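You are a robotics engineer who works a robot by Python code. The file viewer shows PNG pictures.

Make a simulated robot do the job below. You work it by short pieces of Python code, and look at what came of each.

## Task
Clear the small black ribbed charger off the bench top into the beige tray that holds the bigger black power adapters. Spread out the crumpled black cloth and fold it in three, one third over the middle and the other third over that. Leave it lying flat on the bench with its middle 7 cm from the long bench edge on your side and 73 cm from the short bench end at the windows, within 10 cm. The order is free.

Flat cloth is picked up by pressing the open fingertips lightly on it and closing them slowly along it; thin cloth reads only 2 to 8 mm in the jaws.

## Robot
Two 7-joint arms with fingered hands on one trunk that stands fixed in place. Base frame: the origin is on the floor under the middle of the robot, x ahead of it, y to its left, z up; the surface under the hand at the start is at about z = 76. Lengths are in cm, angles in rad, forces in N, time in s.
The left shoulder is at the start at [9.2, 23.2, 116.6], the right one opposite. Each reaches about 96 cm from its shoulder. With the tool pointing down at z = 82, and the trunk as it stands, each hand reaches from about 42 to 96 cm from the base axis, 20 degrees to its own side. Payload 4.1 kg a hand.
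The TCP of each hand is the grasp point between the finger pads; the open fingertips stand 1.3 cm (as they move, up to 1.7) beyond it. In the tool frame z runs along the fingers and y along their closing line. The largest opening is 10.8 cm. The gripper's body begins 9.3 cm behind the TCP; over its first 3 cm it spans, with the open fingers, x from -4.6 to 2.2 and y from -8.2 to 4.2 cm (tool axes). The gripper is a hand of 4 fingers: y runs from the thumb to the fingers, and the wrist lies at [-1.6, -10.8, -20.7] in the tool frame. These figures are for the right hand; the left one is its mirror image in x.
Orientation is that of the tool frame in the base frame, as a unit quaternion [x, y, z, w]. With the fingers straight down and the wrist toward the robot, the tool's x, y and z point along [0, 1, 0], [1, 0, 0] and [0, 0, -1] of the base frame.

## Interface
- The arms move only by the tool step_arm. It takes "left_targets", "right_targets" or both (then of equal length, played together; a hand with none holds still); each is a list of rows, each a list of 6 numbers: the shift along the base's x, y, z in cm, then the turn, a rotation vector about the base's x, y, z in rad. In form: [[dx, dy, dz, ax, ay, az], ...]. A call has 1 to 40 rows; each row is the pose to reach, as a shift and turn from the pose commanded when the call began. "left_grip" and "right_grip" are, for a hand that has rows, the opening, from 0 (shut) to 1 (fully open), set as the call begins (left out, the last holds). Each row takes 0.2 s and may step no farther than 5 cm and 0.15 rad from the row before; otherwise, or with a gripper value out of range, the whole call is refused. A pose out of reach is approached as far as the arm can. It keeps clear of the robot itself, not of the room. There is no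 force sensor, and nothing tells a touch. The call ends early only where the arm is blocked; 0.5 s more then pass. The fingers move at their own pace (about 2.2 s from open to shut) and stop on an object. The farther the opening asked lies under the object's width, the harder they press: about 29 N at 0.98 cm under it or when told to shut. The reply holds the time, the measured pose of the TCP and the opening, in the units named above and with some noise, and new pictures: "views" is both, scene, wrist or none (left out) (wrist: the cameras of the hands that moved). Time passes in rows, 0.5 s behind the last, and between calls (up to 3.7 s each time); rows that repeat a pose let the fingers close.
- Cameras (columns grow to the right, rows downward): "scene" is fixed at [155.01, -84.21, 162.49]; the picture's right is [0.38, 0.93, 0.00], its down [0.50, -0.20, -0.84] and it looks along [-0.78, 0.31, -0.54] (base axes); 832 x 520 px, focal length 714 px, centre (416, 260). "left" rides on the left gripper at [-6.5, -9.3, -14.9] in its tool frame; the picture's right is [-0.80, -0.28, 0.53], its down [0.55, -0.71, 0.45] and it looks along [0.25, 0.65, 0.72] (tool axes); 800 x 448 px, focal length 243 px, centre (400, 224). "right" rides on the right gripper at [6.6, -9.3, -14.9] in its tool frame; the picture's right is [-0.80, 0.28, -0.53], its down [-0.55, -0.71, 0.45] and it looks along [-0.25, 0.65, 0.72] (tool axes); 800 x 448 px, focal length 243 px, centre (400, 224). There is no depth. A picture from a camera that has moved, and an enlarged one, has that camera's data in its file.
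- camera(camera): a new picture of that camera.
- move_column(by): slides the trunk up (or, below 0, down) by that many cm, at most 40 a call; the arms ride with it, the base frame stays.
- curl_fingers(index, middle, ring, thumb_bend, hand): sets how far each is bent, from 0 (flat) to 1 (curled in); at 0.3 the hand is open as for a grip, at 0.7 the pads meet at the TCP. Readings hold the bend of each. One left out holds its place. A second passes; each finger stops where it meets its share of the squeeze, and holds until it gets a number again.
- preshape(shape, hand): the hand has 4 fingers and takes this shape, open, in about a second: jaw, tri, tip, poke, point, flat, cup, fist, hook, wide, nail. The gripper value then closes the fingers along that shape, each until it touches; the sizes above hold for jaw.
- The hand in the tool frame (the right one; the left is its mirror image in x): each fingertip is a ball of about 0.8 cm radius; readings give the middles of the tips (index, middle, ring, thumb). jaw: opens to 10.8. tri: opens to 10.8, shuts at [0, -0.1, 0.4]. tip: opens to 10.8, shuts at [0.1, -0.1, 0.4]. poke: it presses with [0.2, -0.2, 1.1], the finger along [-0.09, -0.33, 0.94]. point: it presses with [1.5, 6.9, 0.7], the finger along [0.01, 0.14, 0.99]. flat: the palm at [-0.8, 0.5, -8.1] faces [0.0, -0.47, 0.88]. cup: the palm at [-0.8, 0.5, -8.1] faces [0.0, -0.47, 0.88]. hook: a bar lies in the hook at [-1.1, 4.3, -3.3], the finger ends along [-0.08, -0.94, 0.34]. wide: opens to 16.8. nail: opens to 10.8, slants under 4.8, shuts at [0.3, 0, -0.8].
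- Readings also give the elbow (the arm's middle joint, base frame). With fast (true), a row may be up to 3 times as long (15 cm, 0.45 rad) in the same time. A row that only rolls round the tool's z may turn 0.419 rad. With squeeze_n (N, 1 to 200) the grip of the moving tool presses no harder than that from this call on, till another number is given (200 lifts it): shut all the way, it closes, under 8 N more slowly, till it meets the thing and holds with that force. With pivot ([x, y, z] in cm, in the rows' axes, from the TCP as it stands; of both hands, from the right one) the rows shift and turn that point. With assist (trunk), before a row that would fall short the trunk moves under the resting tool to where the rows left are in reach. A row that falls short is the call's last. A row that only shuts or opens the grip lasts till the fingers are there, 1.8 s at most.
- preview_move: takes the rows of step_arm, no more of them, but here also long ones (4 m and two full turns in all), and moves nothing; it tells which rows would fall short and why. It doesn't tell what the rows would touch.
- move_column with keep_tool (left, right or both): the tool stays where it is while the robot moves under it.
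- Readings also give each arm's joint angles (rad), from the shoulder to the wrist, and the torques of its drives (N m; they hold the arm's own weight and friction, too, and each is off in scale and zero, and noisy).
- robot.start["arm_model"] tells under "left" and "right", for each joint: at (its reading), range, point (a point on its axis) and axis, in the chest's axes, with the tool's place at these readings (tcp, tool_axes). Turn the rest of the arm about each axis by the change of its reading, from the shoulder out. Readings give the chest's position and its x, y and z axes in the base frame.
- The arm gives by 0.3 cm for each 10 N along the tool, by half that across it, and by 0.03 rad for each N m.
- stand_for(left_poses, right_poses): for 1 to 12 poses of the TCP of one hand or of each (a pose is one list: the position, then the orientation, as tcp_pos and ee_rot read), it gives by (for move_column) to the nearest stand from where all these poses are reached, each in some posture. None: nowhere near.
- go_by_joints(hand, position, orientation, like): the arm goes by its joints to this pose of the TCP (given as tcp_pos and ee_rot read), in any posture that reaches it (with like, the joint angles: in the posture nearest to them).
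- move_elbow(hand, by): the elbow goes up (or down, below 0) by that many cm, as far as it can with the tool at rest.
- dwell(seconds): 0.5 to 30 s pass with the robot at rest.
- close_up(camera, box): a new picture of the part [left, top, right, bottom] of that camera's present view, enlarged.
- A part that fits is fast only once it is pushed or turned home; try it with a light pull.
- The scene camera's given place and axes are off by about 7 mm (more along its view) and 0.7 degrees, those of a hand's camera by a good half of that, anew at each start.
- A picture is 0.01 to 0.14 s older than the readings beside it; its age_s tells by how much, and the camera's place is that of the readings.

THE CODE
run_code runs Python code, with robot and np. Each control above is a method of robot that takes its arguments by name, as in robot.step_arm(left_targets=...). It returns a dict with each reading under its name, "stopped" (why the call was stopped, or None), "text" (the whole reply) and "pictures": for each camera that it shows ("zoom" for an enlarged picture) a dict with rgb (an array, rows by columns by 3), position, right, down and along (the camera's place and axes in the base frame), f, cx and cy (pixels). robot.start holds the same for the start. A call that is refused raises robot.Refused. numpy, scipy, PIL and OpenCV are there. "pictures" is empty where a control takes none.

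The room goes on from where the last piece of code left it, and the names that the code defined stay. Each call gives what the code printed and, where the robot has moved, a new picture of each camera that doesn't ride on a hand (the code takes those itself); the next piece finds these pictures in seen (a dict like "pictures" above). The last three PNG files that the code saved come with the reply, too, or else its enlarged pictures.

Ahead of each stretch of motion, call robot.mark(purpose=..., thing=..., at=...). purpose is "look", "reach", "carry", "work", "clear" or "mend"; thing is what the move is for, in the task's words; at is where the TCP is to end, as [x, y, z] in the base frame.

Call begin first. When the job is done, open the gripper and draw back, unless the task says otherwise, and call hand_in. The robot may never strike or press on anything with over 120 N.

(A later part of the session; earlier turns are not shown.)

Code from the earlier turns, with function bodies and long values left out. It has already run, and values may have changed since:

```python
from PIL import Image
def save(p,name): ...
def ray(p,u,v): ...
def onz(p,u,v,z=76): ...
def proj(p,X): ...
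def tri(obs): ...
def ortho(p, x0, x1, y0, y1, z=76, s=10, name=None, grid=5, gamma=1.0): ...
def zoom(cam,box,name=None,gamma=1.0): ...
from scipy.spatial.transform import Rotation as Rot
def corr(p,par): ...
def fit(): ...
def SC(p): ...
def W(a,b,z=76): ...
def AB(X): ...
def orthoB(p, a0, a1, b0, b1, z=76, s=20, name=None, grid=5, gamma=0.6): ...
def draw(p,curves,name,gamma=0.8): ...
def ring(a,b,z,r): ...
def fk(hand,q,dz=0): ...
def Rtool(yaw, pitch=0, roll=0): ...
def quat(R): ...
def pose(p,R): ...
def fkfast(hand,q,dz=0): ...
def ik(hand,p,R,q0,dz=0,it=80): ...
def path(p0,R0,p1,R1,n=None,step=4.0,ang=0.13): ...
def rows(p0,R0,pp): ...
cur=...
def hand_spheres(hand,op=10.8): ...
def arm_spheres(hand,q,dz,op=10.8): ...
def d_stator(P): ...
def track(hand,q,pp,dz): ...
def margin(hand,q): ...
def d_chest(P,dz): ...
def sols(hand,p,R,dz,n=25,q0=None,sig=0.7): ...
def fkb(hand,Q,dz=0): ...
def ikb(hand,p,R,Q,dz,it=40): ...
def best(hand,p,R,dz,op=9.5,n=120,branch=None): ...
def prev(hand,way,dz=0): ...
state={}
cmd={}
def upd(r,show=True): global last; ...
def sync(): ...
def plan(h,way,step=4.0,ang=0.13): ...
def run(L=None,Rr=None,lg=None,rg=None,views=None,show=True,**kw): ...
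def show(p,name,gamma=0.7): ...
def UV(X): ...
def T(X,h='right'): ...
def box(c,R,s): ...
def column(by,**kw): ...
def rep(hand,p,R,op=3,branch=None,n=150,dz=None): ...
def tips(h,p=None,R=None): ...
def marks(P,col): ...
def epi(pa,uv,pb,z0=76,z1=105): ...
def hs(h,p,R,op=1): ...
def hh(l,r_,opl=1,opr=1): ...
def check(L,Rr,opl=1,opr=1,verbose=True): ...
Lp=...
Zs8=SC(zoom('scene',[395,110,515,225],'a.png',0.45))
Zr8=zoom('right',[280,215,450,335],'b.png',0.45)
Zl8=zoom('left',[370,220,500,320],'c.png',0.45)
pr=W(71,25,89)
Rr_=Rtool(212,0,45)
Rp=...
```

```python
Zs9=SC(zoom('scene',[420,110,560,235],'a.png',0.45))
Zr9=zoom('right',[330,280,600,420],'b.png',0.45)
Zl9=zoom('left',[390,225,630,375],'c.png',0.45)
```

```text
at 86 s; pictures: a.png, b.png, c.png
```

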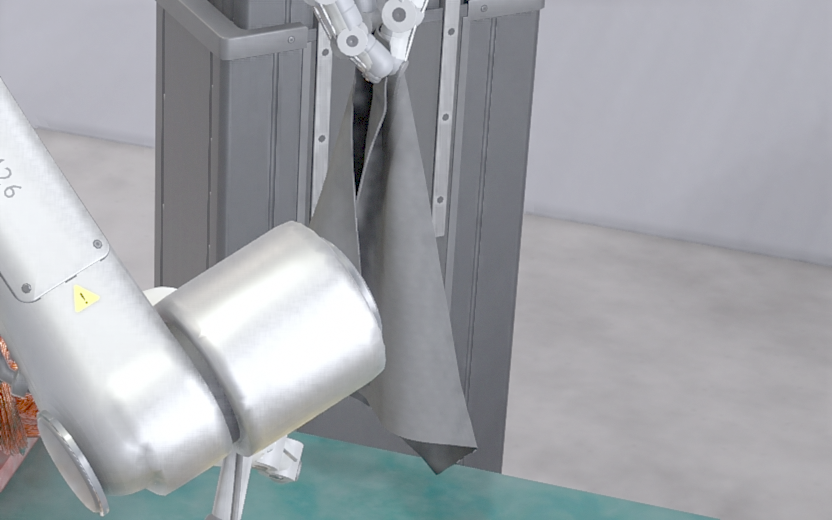

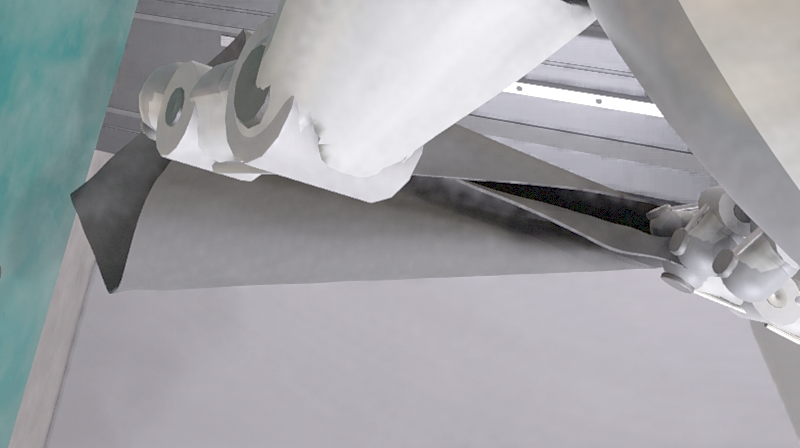

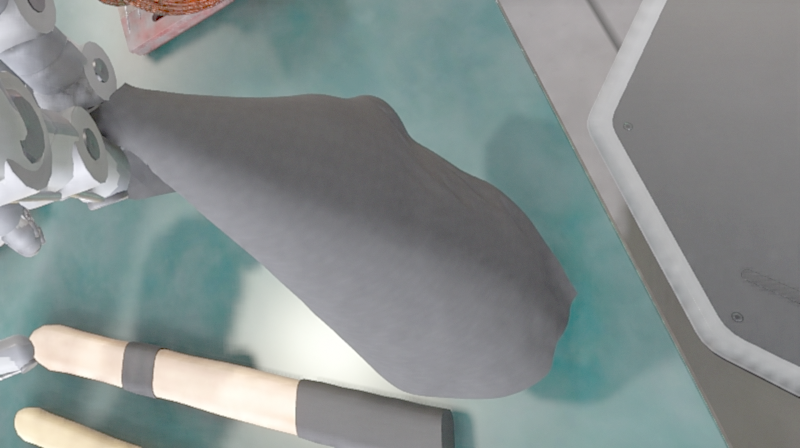

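```python
Zs9=SC(zoom('scene',[420,110,560,235],'a.png',0.45))
Zr9=zoom('right',[330,280,600,420],'b.png',0.45)
def onsphere(p,u_,v__,c,r):
    d=ray(p,u_,v__); o=np.array(p['position'])-c; b=d@o; D=b*b-(o@o-r*r)
    return [np.round(AB(c+o+d*(-b+s*np.sqrt(D))),1) for s in(-1,1)] if D>0 else ('closest',np.round(AB(c+o-b*d),1),np.linalg.norm(o-b*d))
pin=cur['left'][0]+cur['left'][1]@[0,0,0.5]
print(onsphere(Zr9,245,30,pin,20.2))
for n,o in [('C4',[(Zs9,437,474),(Zr9,72,195)]),('fold',[(Zs9,476,448),(Zr9,112,292)]),('cross',[(Zs9,357,205),(Zr9,472,181)]),('corner',[(Zs9,352,396),(Zr9,245,30)])]:
    X,e=tri(o); print(n,np.round(AB(X),1),e,np.linalg.norm(X-pin))
```

```text
[array([71. , 22.5, 89.7]), array([76.4,  4.4, 84.8])]
C4 [66.7  2.3 76.8] [[-0.2, -0.2], [-0.2, 0.1]] 27.50033261501732
fold [63.2  7.5 82.1] [[-1.1, -2.7], [-3.5, 1.4]] 22.35004067101419
cross [70.   9.9 96.3] [[-4.9, -1.8], [-2.5, 6.7]] 7.536550437828868
corner [70.7 14.7 87.6] [[-48.9, -6.3], [-14.7, 68.5]] 17.380838058623365
at 86 s; pictures: a.png, b.png
```

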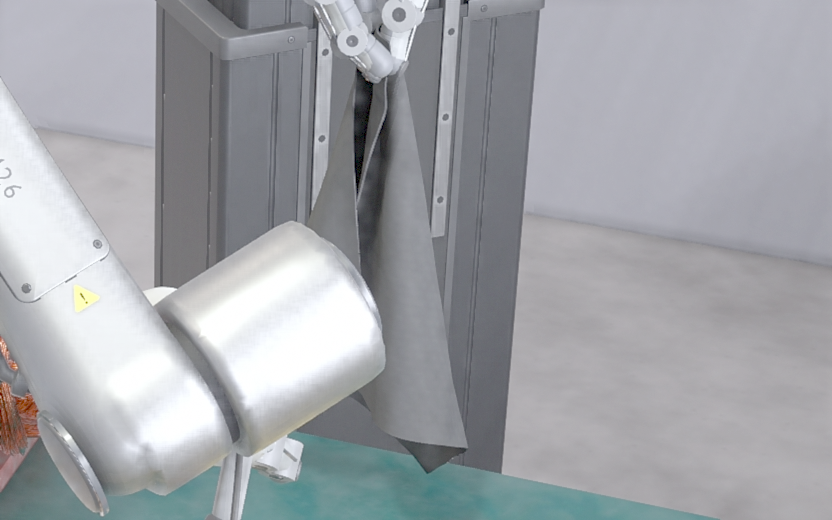

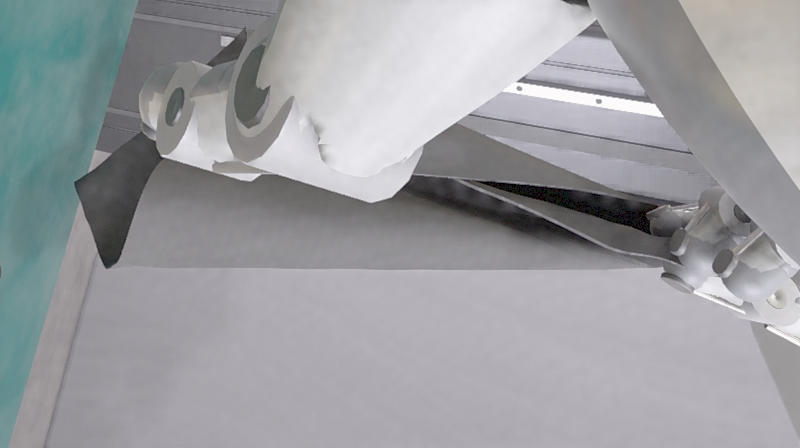

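```python
for p_,yaw,roll in [(W(63,8,104),-122,-55),(W(63,8,104),-110,-55),(W(63,8,104),-135,-55),(W(63,8,104),-122,-40)]:
    Lp=plan('left',[(p_,Rtool(yaw,0,roll))],step=1.5,ang=0.1)
    print(yaw,roll); check(Lp,[cmd['right']],verbose=False); print(rep('left',*Lp[-1]))
```

```text
-122 -55
8 ['every row is in reach']
 | br1 m0.26 st20.6 q[-0.1  0.1 -0.7  2.3 -2.5  1.2  1.4] e[ 7. 26. 99.] | br-1 m0.25 st20.6 q[ 1.6  0.3 -2.3  2.3 -0.6 -1.1  1. ] e[ 47.  21. 136.]
-110 -55
9 ['every row is in reach']
 | br1 m0.07 st20.0 q[-0.1  0.1 -0.8  2.3 -2.8  1.1  1.6] e[ 5. 25. 99.] | br-1 m0.20 st20.0 q[ 1.4  0.2 -2.2  2.3 -0.4 -1.3  0.9] e[ 46.  20. 131.]
-135 -55
9 ['every row is in reach']
 | br1 m0.35 st21.4 q[ 0.1  0.2 -0.7  2.2 -2.2  1.2  1.3] e[ 13.  29. 100.] | br-1 m0.33 st21.4 q[ 1.5  0.4 -2.2  2.2 -0.8 -0.7  1. ] e[ 47.  27. 136.]
-122 -40
6 ['every row is in reach']
 | br1 m0.30 st21.2 q[ 0.3  0.2 -0.8  2.2 -2.4  1.3  2. ] e[ 22.  29. 102.] | br-1 m0.25 st21.2 q[ 1.7  0.3 -2.3  2.3 -0.5 -0.8  1.3] e[ 47.  19. 143.]
at 86 s; pictures: scene
```

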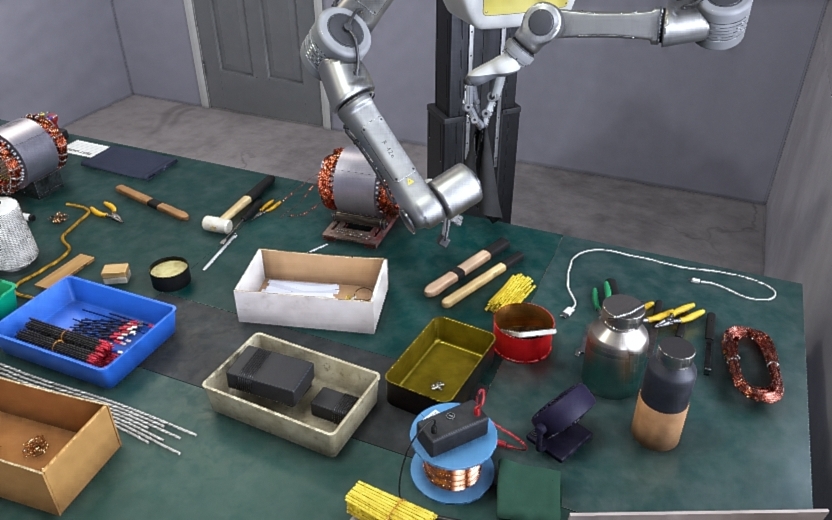

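```python
def ease(h,p1,R1,n):
    p0_,R0_=cmd[h]; rv=Rot.from_matrix(R1@R0_.T).as_rotvec()
    s=(1-np.cos(np.pi*np.arange(1,n+1)/n))/2
    return [(p0_+(p1-p0_)*k,Rot.from_rotvec(rv*k).as_matrix()@R0_) for k in s]
Lp=ease('left',W(63.5,8,105),Rtool(-122,0,-55),12)
robot.mark(purpose='work',thing='black cloth',at=[float(x) for x in Lp[-1][0]])
r=run(L=Lp)
print(state['left_fingertips'])
Zs10=SC(zoom('scene',[440,105,590,240],'a.png',0.45))
R10=robot.camera(camera='right')['pictures']['right']; show(R10,'b.png',0.5)
L10=robot.camera(camera='left')['pictures']['left']; show(L10,'c.png',0.5)
```

```text
t 89.3 stopped None chest [0.49, -0.28, 137.33]
  left [32.87, -14.06, 105.05] AB [ 63.5   8.2 105. ] w 0.01 q [ 0.86  0.48 -1.78  2.36 -0.28 -0.94 -0.01] elb [37.23, 34.61, 114.92]
  right [39.32, -31.13, 89.18] AB [71.  24.8 89.2] w 3.8 q [ 0.89  0.99 -1.6   1.22 -1.11  1.66 -0.57] elb [33.12, -50.41, 125.72]
  err left [ 0.11 -0.1   0.05] [-0.002  0.003  0.002]
[[-0.96, 0.76, 0.61], [0.82, 0.22, 0.55], [2.79, 0.06, 0.02], [-0.2, -0.18, 0.43]]
at 90 s; pictures: scene, a.png, b.png, c.png
```

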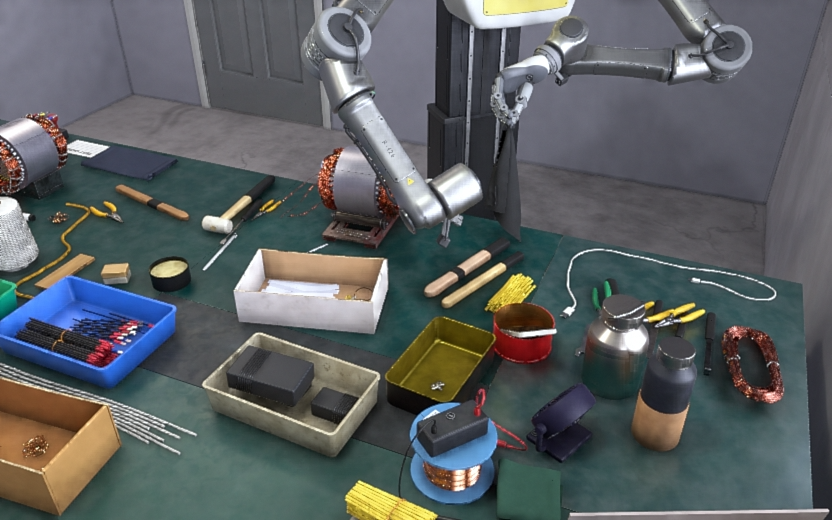

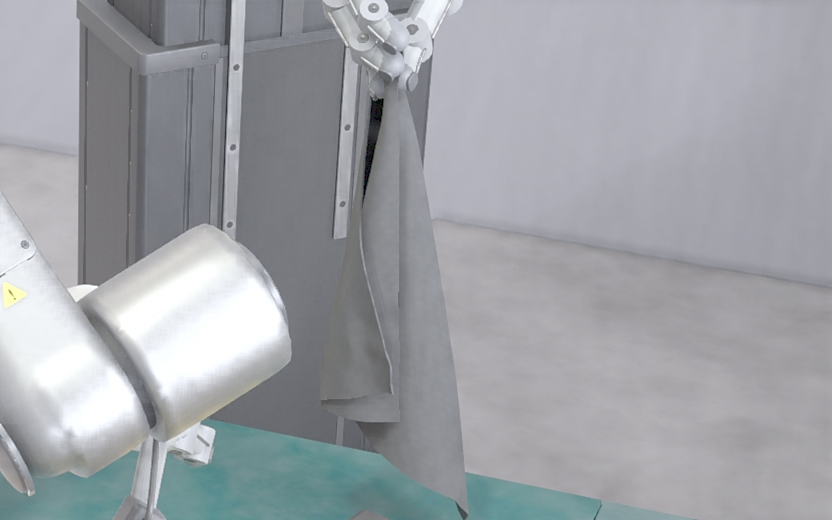

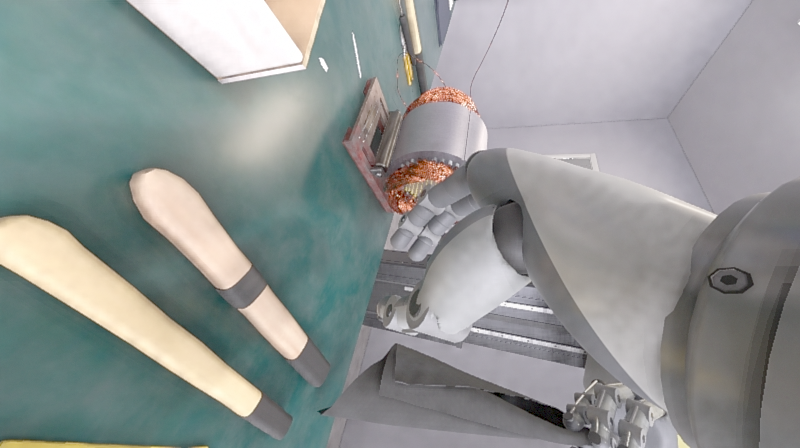

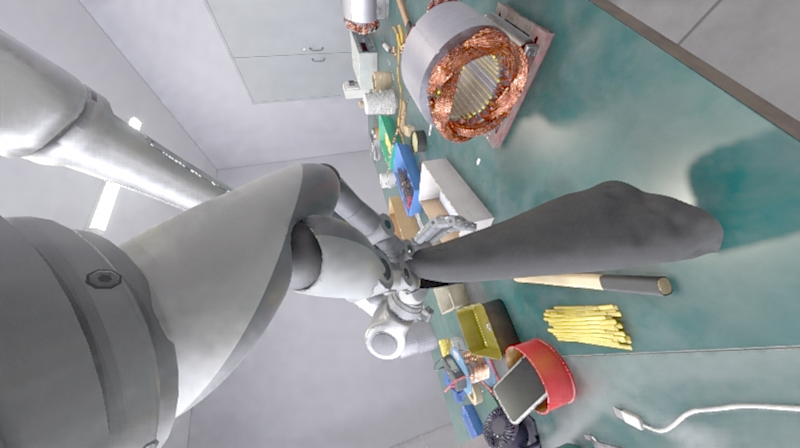

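```python
Zs11=SC(zoom('scene',[470,160,550,235],'a.png',0.4))
Zr11=zoom('right',[335,330,500,430],'b.png',0.4)
Zs11b=SC(zoom('scene',[475,105,545,175],'c.png',0.4))
```

```text
at 94 s; pictures: a.png, b.png, c.png
```

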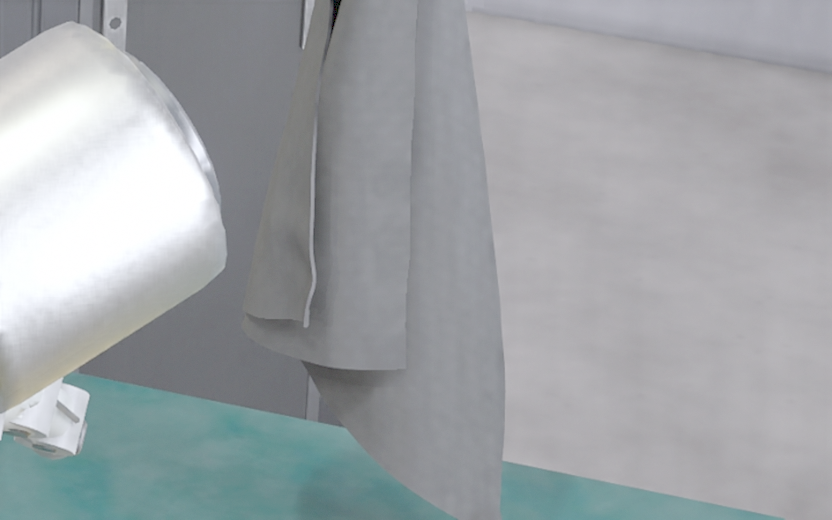

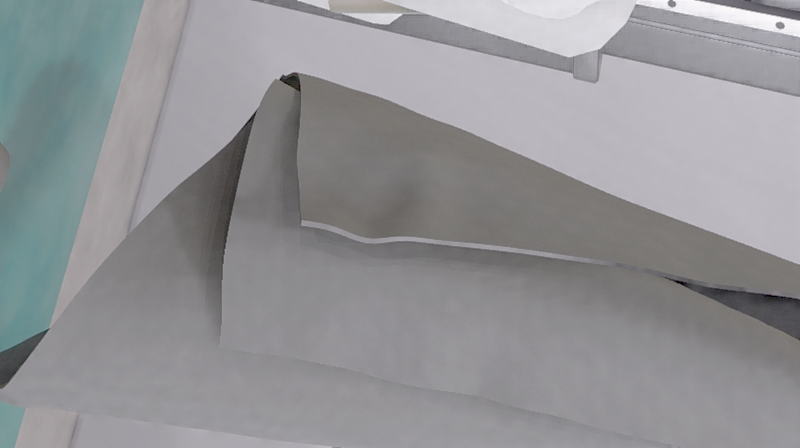

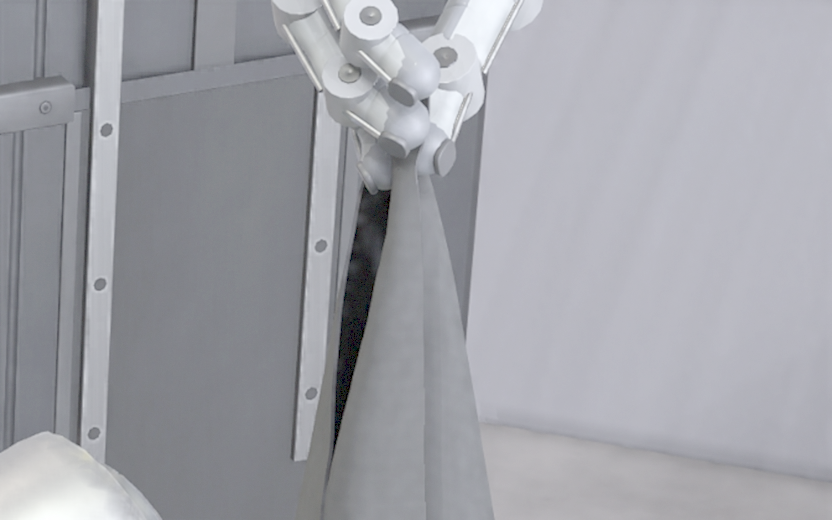

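```python
pin=cur['left'][0]+cur['left'][1]@[0,0,0.5]
for n,o in [('C1',[(Zs11,306,327),(Zr11,302,223)]),('C3',[(Zs11,405,370),(Zr11,220,346)]),('fold',[(Zs11,243,328),(Zr11,280,78)]),('C1fold',[(Zs11,246,312),(Zr11,298,76)])]:
    X,e=tri(o); print(n,np.round(AB(X),1),e,np.linalg.norm(X-pin))
print(onsphere(Zs11,405,370,pin,20.3),onsphere(Zr11,220,346,pin,20.3))
Zs12=SC(zoom('scene',[470,160,550,235],'a.png',0.4))
Zr12=zoom('right',[335,330,500,430],'b.png',0.4)
Zl12=zoom('left',[540,160,740,290],'c.png',0.4)
```

```text
C1 [63.8 13.9 87.7] [[0.9, 1.8], [2.6, -1.6]] 17.844604460041932
C3 [61.  12.4 86. ] [[0.4, 1.6], [2.2, -0.9]] 19.254834497141307
fold [66.6 11.1 85.7] [[1.5, 2.3], [2.9, -2.0]] 19.535111454135745
C1fold [66.8 10.5 85.9] [[0.8, 1.3], [1.6, -1.2]] 19.243386141821286
[array([58. , 24.1, 92.9]), array([61.7,  9.7, 84.6])] [array([62.2, 20.7, 88.5]), array([60.3,  8.1, 84.7])]
at 94 s; pictures: a.png, b.png, c.png
```

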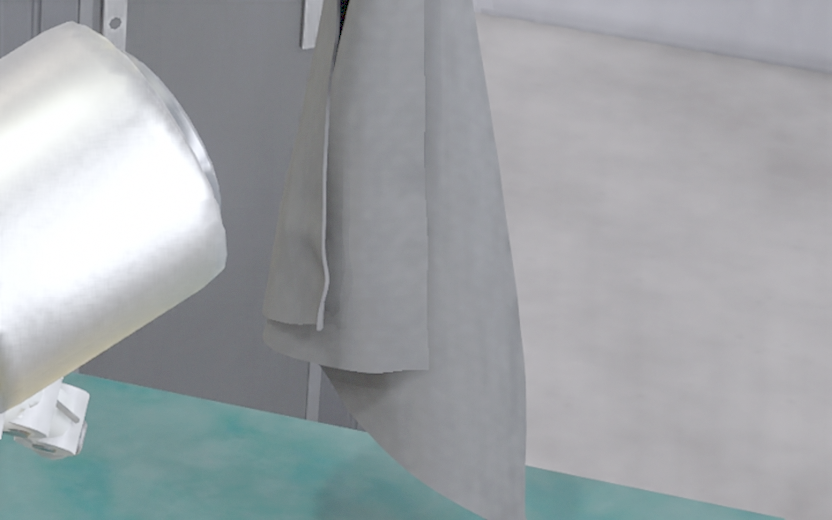

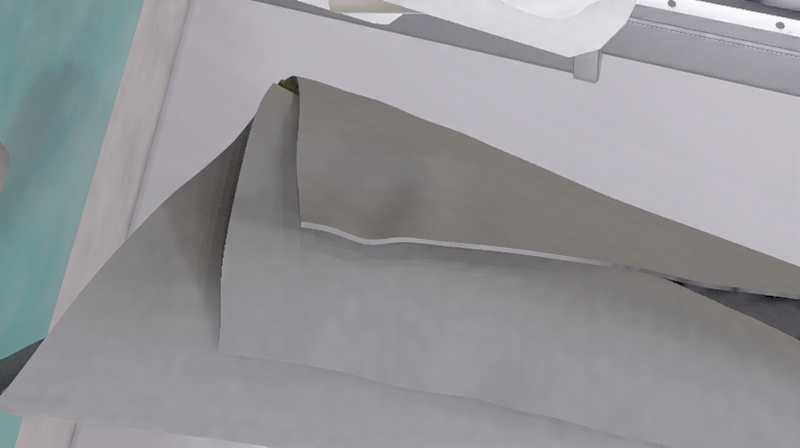

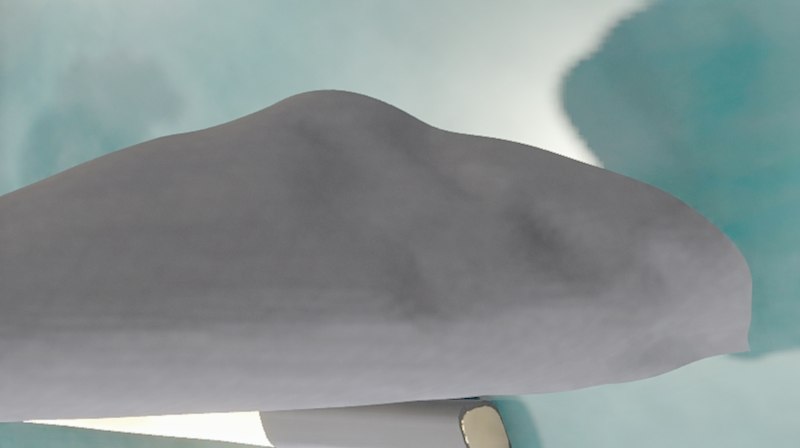

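```python
for a_,b_ in [(64,8),(68,6)]:
  for dy in (-30,-45,-60):
    p_=W(a_,b_,105); Rn=Rtool(-122+dy,0,-55)
    c3=p_+Rot.from_euler('z',dy,degrees=True).apply(W(61.9,12.2,87.2)-pin)
    yaw=225+(167+dy-90)-10
    Lp=plan('left',[(p_,Rn)],step=1.5,ang=0.1)
    Rn2=Rtool(yaw,0,68)
    Rp=plan('right',[(c3-8*Rn2[:,2],Rn2),(c3,Rn2)],step=3,ang=0.12)
    print('---',a_,b_,dy,yaw,np.round(AB(c3),1)); check(Lp,Rp,verbose=False); print(rep('left',*Lp[-1]).split('|')[2]); print(rep('right',*Rp[-1]).split('|')[1])
```

```text
--- 64 8 -30 262 [64.5 11.9 87.4]
11 ['every row is in reach']
 br-1 m0.47 st21.3 q[ 1.5  0.5 -2.   2.  -1.4 -0.2  1.4] e[ 47.  30. 137.]
 br1 m0.22 st17.7 q[ 1.2  0.3 -2.3  1.  -0.9  1.7 -1.2] e[ 45. -25. 124.] 
--- 64 8 -45 247 [65.5 11.6 87.4]
10 ['every row is in reach']
 br-1 m0.51 st21.6 q[ 1.7  0.4 -2.   2.  -2.3 -0.3  2.5] e[ 47.  24. 144.]
 br1 m0.30 st16.4 q[ 1.2  0.4 -2.3  1.1 -0.8  1.7 -1.1] e[ 44. -31. 124.] 
--- 64 8 -60 232 [66.4 11.1 87.4]
11 ['every row is in reach']
 br-1 m0.42 st22.0 q[ 1.4  0.5 -1.7  2.1  2.4 -0.5 -2.5] e[ 46.  31. 135.]
 br1 m0.38 st14.5 q[ 1.1  0.6 -2.1  1.1 -0.7  1.6 -1. ] e[ 41. -37. 123.] 
--- 68 6 -30 262 [68.5  9.9 87.4]
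11 ['every row is in reach']
 br-1 m0.39 st18.2 q[ 1.6  0.4 -2.2  2.1 -1.1 -0.4  1.1] e[ 47.  25. 137.]
 br1 m0.30 st13.7 q[ 1.2  0.4 -2.2  1.2 -1.   1.7 -1. ] e[ 44. -29. 124.] 
--- 68 6 -45 247 [69.5  9.6 87.4]
10 ['every row is in reach']
 br-1 m0.51 st18.6 q[ 1.7  0.3 -2.1  2.  -2.  -0.3  2.1] e[ 47.  21. 143.]
 br1 m0.37 st12.4 q[ 1.1  0.5 -2.2  1.2 -0.9  1.6 -1. ] e[ 43. -35. 124.] 
--- 68 6 -60 232 [70.4  9.1 87.4]
11 ['every row is in reach']
 br-1 m0.45 st19.0 q[ 1.9  0.2 -2.1  1.9 -2.4 -0.5  2.5] e[ 46.  15. 147.]
 br1 m0.43 st10.5 q[ 1.   0.7 -2.1  1.3 -0.8  1.6 -0.9] e[ 40. -41. 123.]
at 94 s; pictures: scene
```

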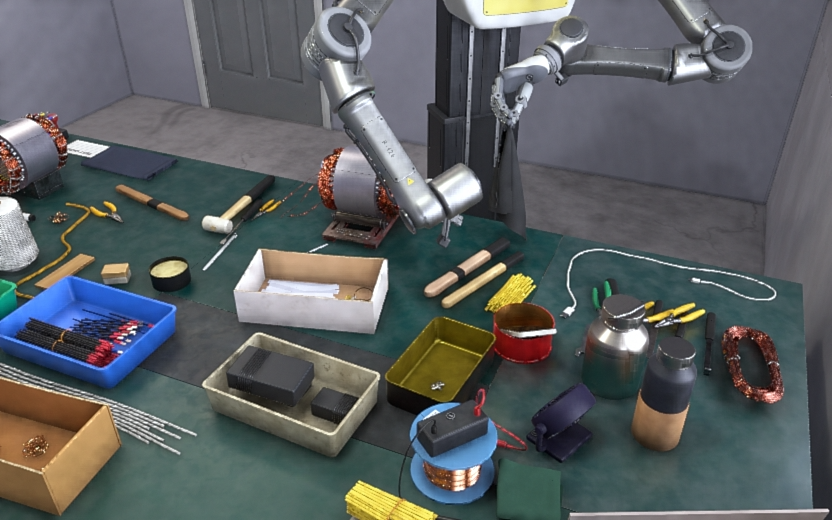

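```python
dy=-40; p_=W(68,7,105); Rn=Rtool(-122+dy,0,-55)
c3=p_+Rot.from_euler('z',dy,degrees=True).apply(W(61.9,12.2,87.2)-pin)
Rn2=Rtool(254,0,68)
Lp=ease('left',p_,Rn,14); Rp=ease('right',c3-7*Rn2[:,2],Rn2,14)
robot.mark(purpose='reach',thing='black cloth',at=[float(x) for x in c3])
if check(Lp,Rp,opr=3):
    r=run(L=Lp,Rr=Rp,rg=0.22)
    R11=robot.camera(camera='right')['pictures']['right']; show(R11,'b.png',0.5)
    Zs13=SC(zoom('scene',[430,105,580,240],'a.png',0.45))
```

```text
dist [24.4 24.1 23.6 22.9 22.1 21.3 20.5 19.8 19.2 18.6 18.2 18.  17.8 17.8]
gap  [19.3 19.1 18.6 18.1 17.4 16.8 16.1 15.5 14.9 14.5 14.2 13.9 13.8 13.7]
statL [21.3 21.3 21.3 21.2 21.1 20.9 20.5 20.1 19.8 19.5 19.2 19.  18.9 18.9]
statR [11.8 11.9 12.1 12.4 12.8 13.2 13.6 14.2 14.7 15.2 15.6 15.9 16.1 16.2]
14 ['every row is in reach']
t 97.8 stopped None chest [0.56, -0.05, 137.25]
  left [28.9, -16.51, 104.97] AB [ 68.    7.1 105. ] w 0.01 q [ 1.25  0.52 -1.92  2.21 -0.02 -0.14 -0.19] elb [44.87, 32.79, 127.94]
  right [36.93, -21.66, 90.28] AB [66.  16.4 90.3] w 2.42 q [ 1.15  0.52 -2.03  1.04 -1.06  1.89 -1.1 ] elb [43.05, -34.16, 123.97]
  err left [ 0.03 -0.08 -0.03] [-0.001  0.003  0.003]
  err right [0.01 0.07 0.22] [-0.003  0.005  0.001]
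at 98 s; pictures: scene, b.png, a.png
```

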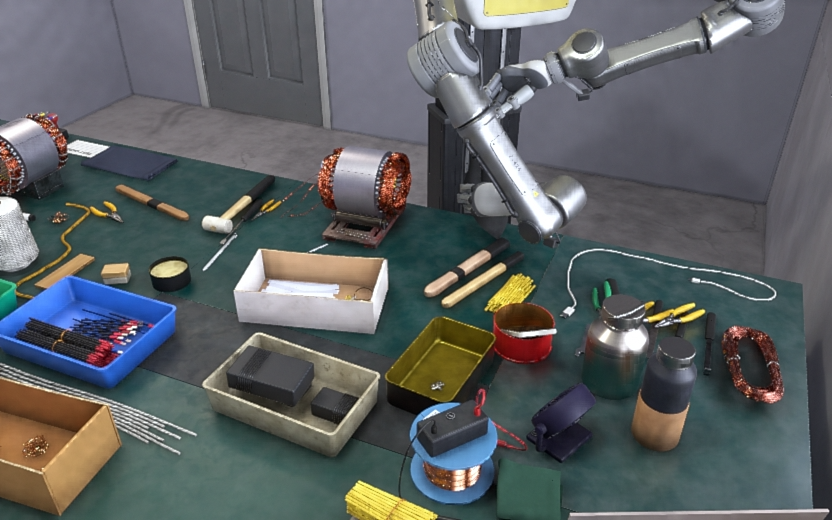

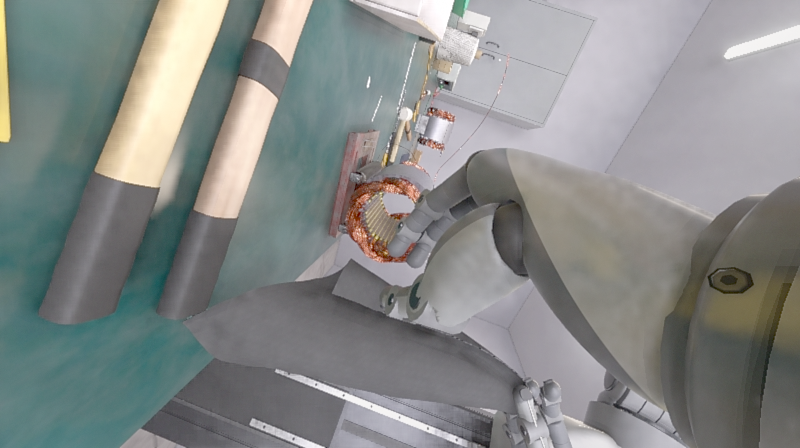

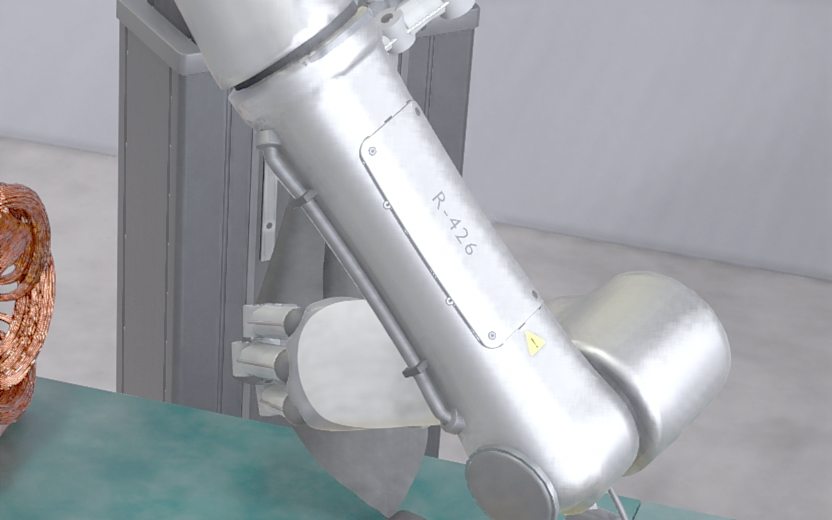

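```python
Zr14=zoom('right',[290,215,470,345],'a.png',0.45)
Zs14=SC(zoom('scene',[450,140,530,215],'b.png',0.4))
L14=robot.camera(camera='left')['pictures']['left']; show(L14,'c.png',0.5)
pin=cur['left'][0]+cur['left'][1]@[0,0,0.5]
```

```text
at 102 s; pictures: a.png, b.png, c.png
```

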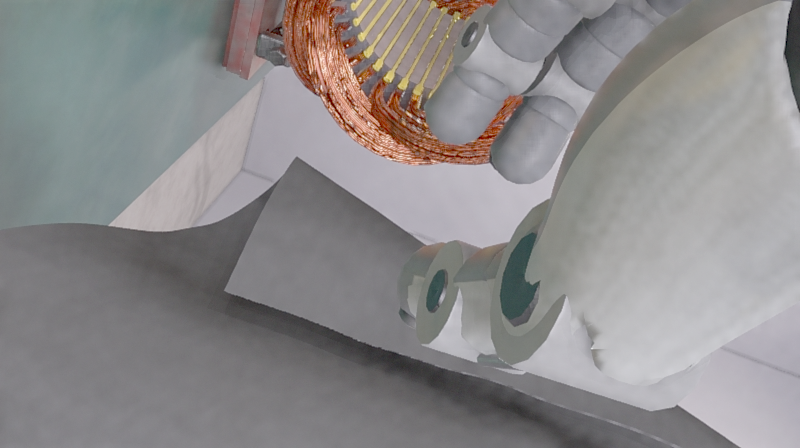

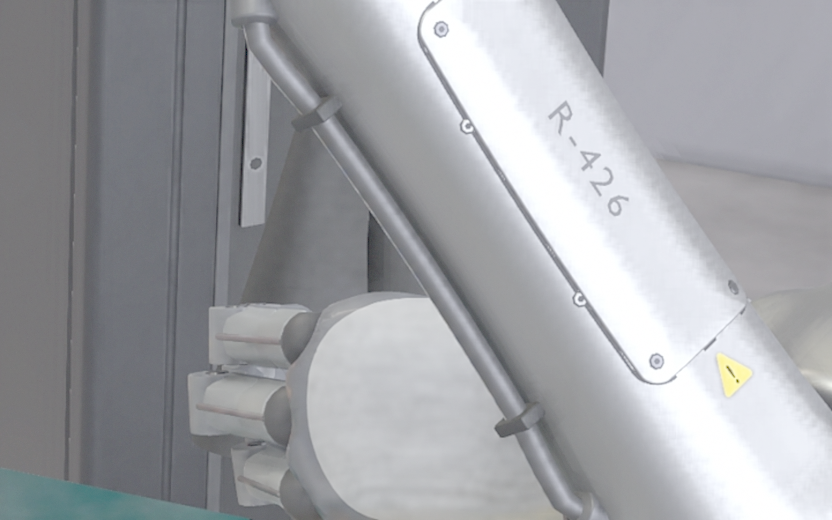

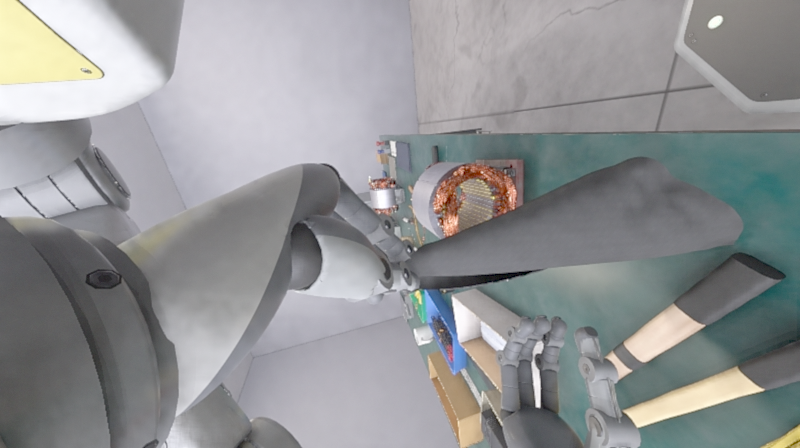

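```python
Zr14=zoom('right',[290,215,470,345],'a.png',0.45)
Zs14=SC(zoom('scene',[450,140,530,215],'b.png',0.4))
Zl14=zoom('left',[480,190,680,320],'c.png',0.4)
def planehit(pa,uv1,uv2,pb,uv):
    n=np.cross(ray(pa,*uv1),ray(pa,*uv2)); d=ray(pb,*uv); o=np.array(pb['position'])
    return o+d*((np.array(pa['position'])-o)@n)/(d@n)
for uv in [(368,285),(369,215)]: print(np.round(AB(planehit(Zr14,(226,291),(620,420),Zs14,uv)),1))
print(onsphere(Zr14,226,291,pin,19.3), onsphere(Zr14,297,157,pin,19.5))
for z in (85,85.5,86,86.5): print(z,np.round(AB(onz(Zr14,226,291,z)),1))
print('pred',np.round(AB(p_+Rot.from_euler('z',dy,degrees=True).apply(W(61,12.4,86)-W(63.6,8.6,104.75))),1))
print(np.round(AB(tips('right')),1))
```

```text
[67.6 10.7 91.8]
[67.7 10.8 94.2]
('closest', array([66.7, 11.1, 85.5]), np.float64(19.592458008548572)) ('closest', array([68.7, 14.2, 85.9]), np.float64(19.985606643379747))
85 [68.7  9.3 85. ]
85.5 [66.7 11.1 85.5]
86 [64.7 12.9 86. ]
86.5 [62.7 14.7 86.5]
pred [68.5 11.6 86.2]
[[67.8 17.3 89.2]
 [68.1 16.7 91. ]
 [68.2 16.4 92.8]
 [64.4 15.2 90.3]]
at 103 s; pictures: a.png, b.png, c.png
```

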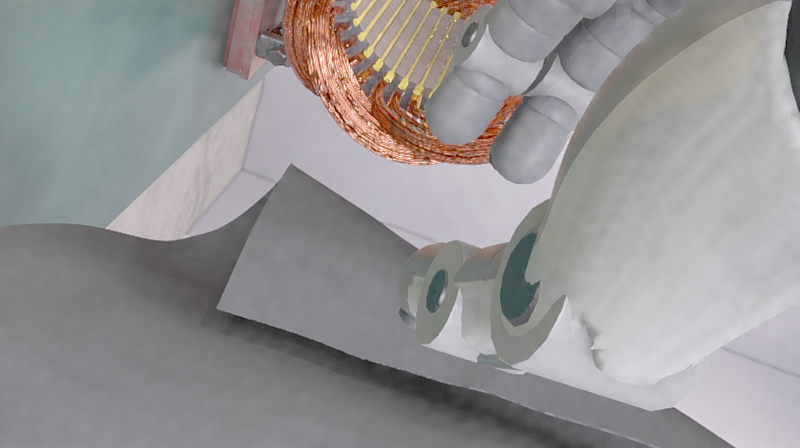

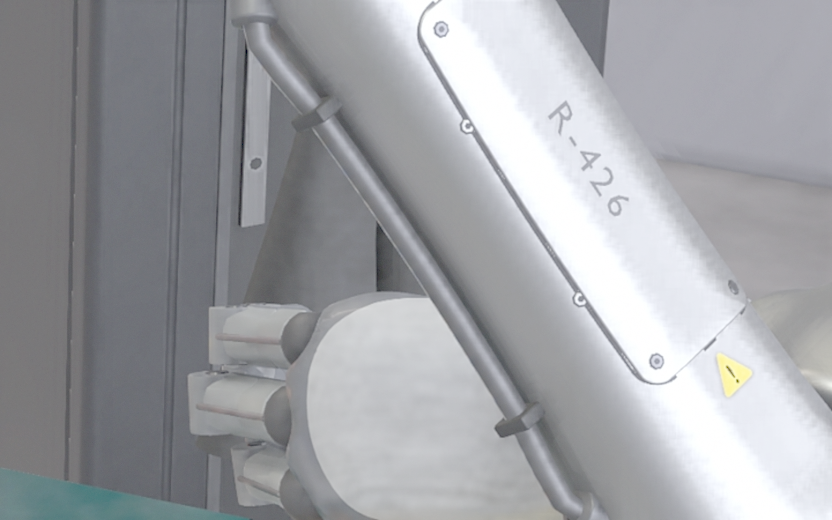

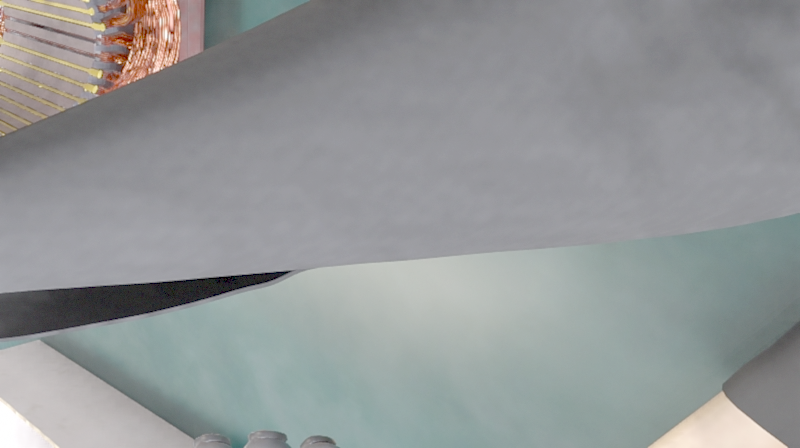

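```python
def stretch(p,name,lo=None,hi=None):
    im=np.asarray(p['rgb']).astype(float); g=im.mean(2)
    lo=np.percentile(g,1) if lo is None else lo; hi=np.percentile(g,60) if hi is None else hi
    Image.fromarray((255*np.clip((im-lo)/(hi-lo),0,1)**0.8).astype('uint8')).save(name); return lo,hi
Zr15=zoom('right',[300,245,420,330]); print(stretch(Zr15,'a.png',20,120))
Zr16=zoom('right',[390,290,560,420]); print(stretch(Zr16,'b.png',20,120))
Zs15=SC(zoom('scene',[455,150,535,240])); print(stretch(Zs15,'c.png',15,90))
print(tri([(Zs13,390,518),(R11,188,320)]), AB(tri([(R11,188,320),(L14,742,225)])[0]))
```

```text
(20, 120)
(20, 120)
(15, 90)
(array([ 29.73747833, -12.82941093,  74.29333988]), [[-0.1, 1.8], [1.2, 0.6]]) [63.49688255  7.45327646 75.98035369]
at 103 s; pictures: a.png, b.png, c.png
```

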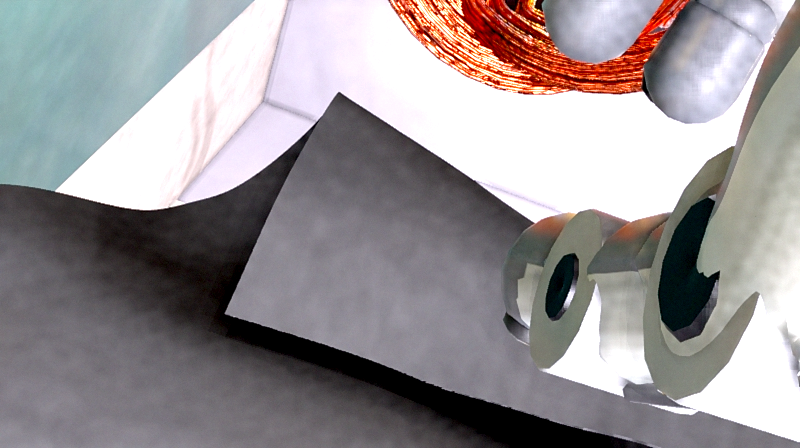

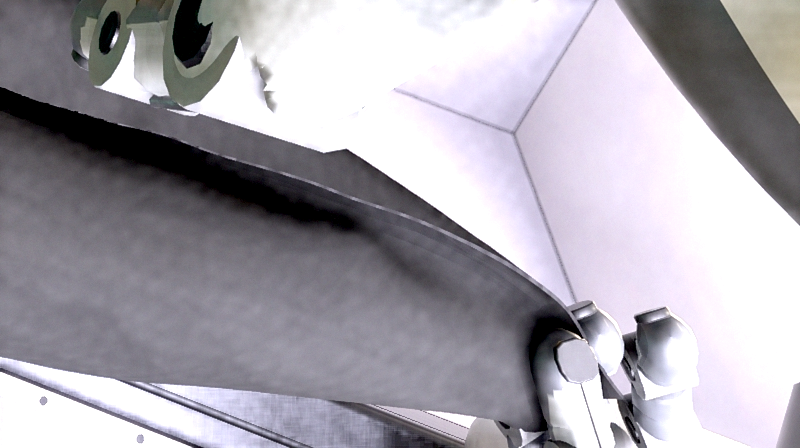

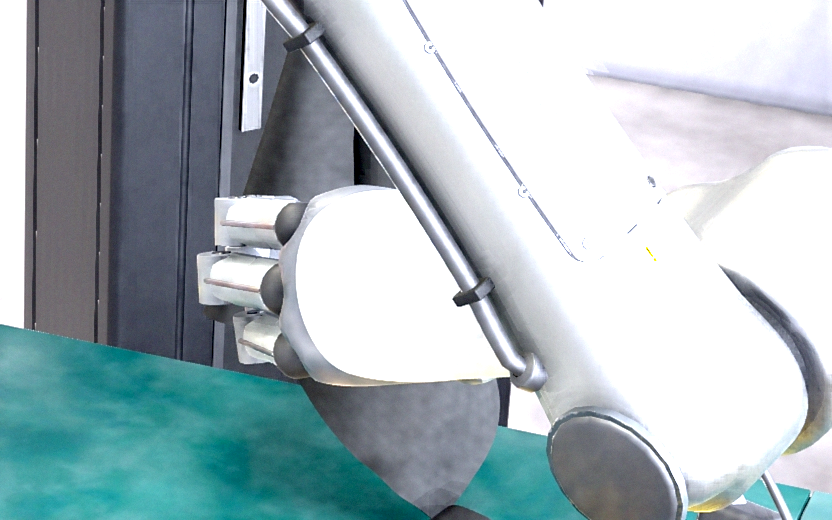

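```python
Lp=ease('left',W(69,7,108),cmd['left'][1],6)
robot.mark(purpose='work',thing='black cloth',at=[float(x) for x in Lp[-1][0]])
r=run(L=Lp)
R17=robot.camera(camera='right')['pictures']['right']; show(R17,'a.png',0.5)
Zs17=SC(zoom('scene',[440,130,540,240])); stretch(Zs17,'b.png',15,110)
```

```text
t 105.2 stopped None chest [0.56, -0.05, 137.24]
  left [28.23, -17.16, 107.97] AB [ 69.    7.1 108. ] w 0.01 q [ 1.31  0.52 -1.9   2.27  0.01 -0.18 -0.15] elb [45.42, 31.72, 130.41]
  right [36.93, -21.67, 90.27] AB [66.  16.4 90.3] w 2.42 q [ 1.14  0.52 -2.03  1.04 -1.06  1.89 -1.1 ] elb [43.05, -34.16, 123.97]
  err left [ 0.07 -0.02 -0.03] [0.001 0.007 0.004]
at 105 s; pictures: scene, a.png, b.png
```

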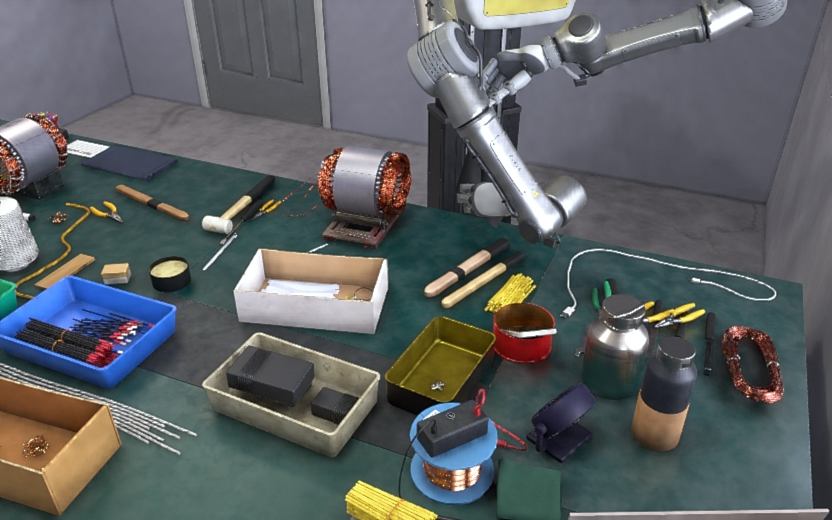

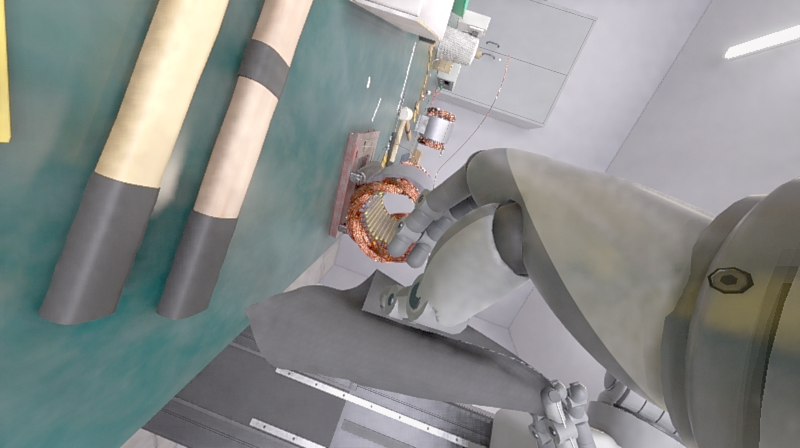

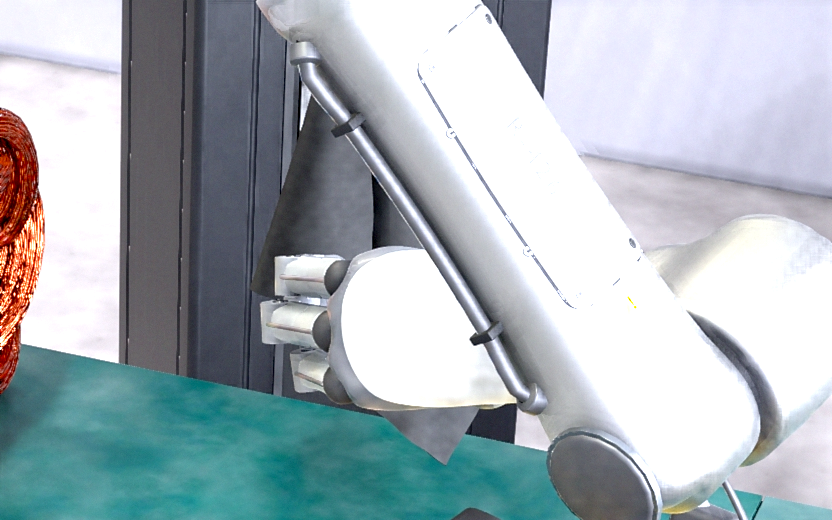

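```python
R18=robot.camera(camera='right')['pictures']['right']; show(R18,'a.png',0.5)
Zs18=SC(zoom('scene',[440,130,540,240])); stretch(Zs18,'b.png',15,110)
Zr18=zoom('right',[300,225,470,345]); stretch(Zr18,'c.png',15,130)
```

```text
at 105 s; pictures: a.png, b.png, c.png
```

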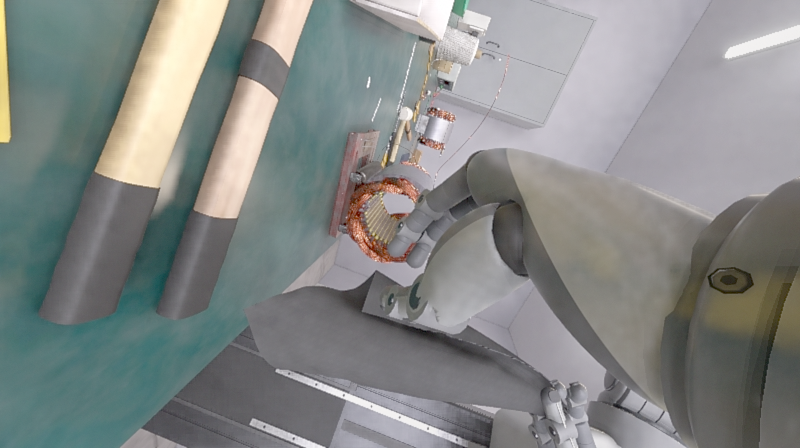

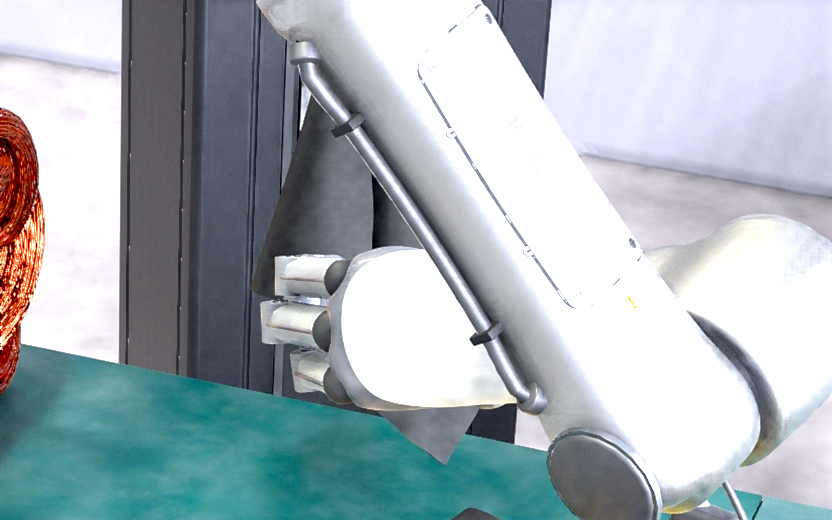

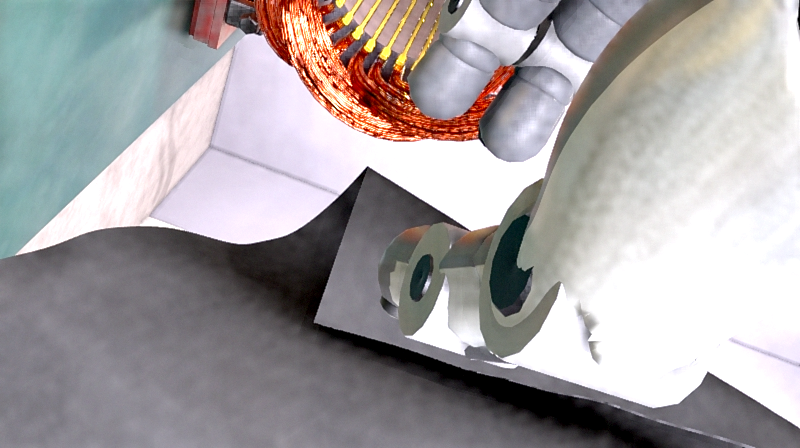

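```python
pin=cur['left'][0]+cur['left'][1]@[0,0,0.5]
X,e=tri([(Zs18,252,292),(Zr18,367,167)]); print('fold',np.round(AB(X),1),e); Fo=X
for uv in [(373,243),(372,180)]: print(np.round(AB(planehit(Zr18,(314,322),(620,408),Zs18,uv)),1))
for z in (87.6,88,88.4,88.8): print(z,np.round(AB(onz(Zr18,314,322,z)),1))
print('tip',np.round(AB(tri([(Zs18,446,465),(R18,247,312)])[0]),1))
print('sidefold',np.round(AB(tri([(L14,650,157),(R11,213,360)])[0]),1))
c3=W(70,10.3,89.6)
for ly,ry,roll in [(-175,268,68),(-185,268,68),(-195,268,68),(-185,278,60),(-185,285,55)]:
    Lp=plan('left',[(cmd['left'][0],Rtool(ly,0,-55))],step=1.5,ang=0.1)
    Rn2=Rtool(ry,0,roll)
    Rp=plan('right',[(c3-6*Rn2[:,2],Rn2),(c3,Rn2)],step=3,ang=0.12)
    print('---',ly,ry,roll, round(hh(Lp[-1],Rp[-1],1,4),1)); check(Lp,Rp,verbose=False)
```

```text
fold [73.8 11.  88. ] [[-0.6, 0.9], [0.8, 1.2]]
[68.3 10.1 91.3]
[68.4 10.3 94.6]
87.6 [78.8  0.3 87.6]
88 [73.3  5.3 88. ]
88.4 [67.7 10.3 88.4]
88.8 [62.2 15.2 88.8]
tip [64.3  9.1 79.8]
sidefold [67.3  1.4 77.9]
--- -175 268 68 12.3
6 ['every row is in reach']
--- -185 268 68 10.7
6 ['every row is in reach']
--- -195 268 68 8.5
6 ['every row is in reach']
--- -185 278 60 5.7
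7 ['every row is in reach']
--- -185 285 55 2.8
8 ['every row is in reach']
at 105 s; pictures: scene
```

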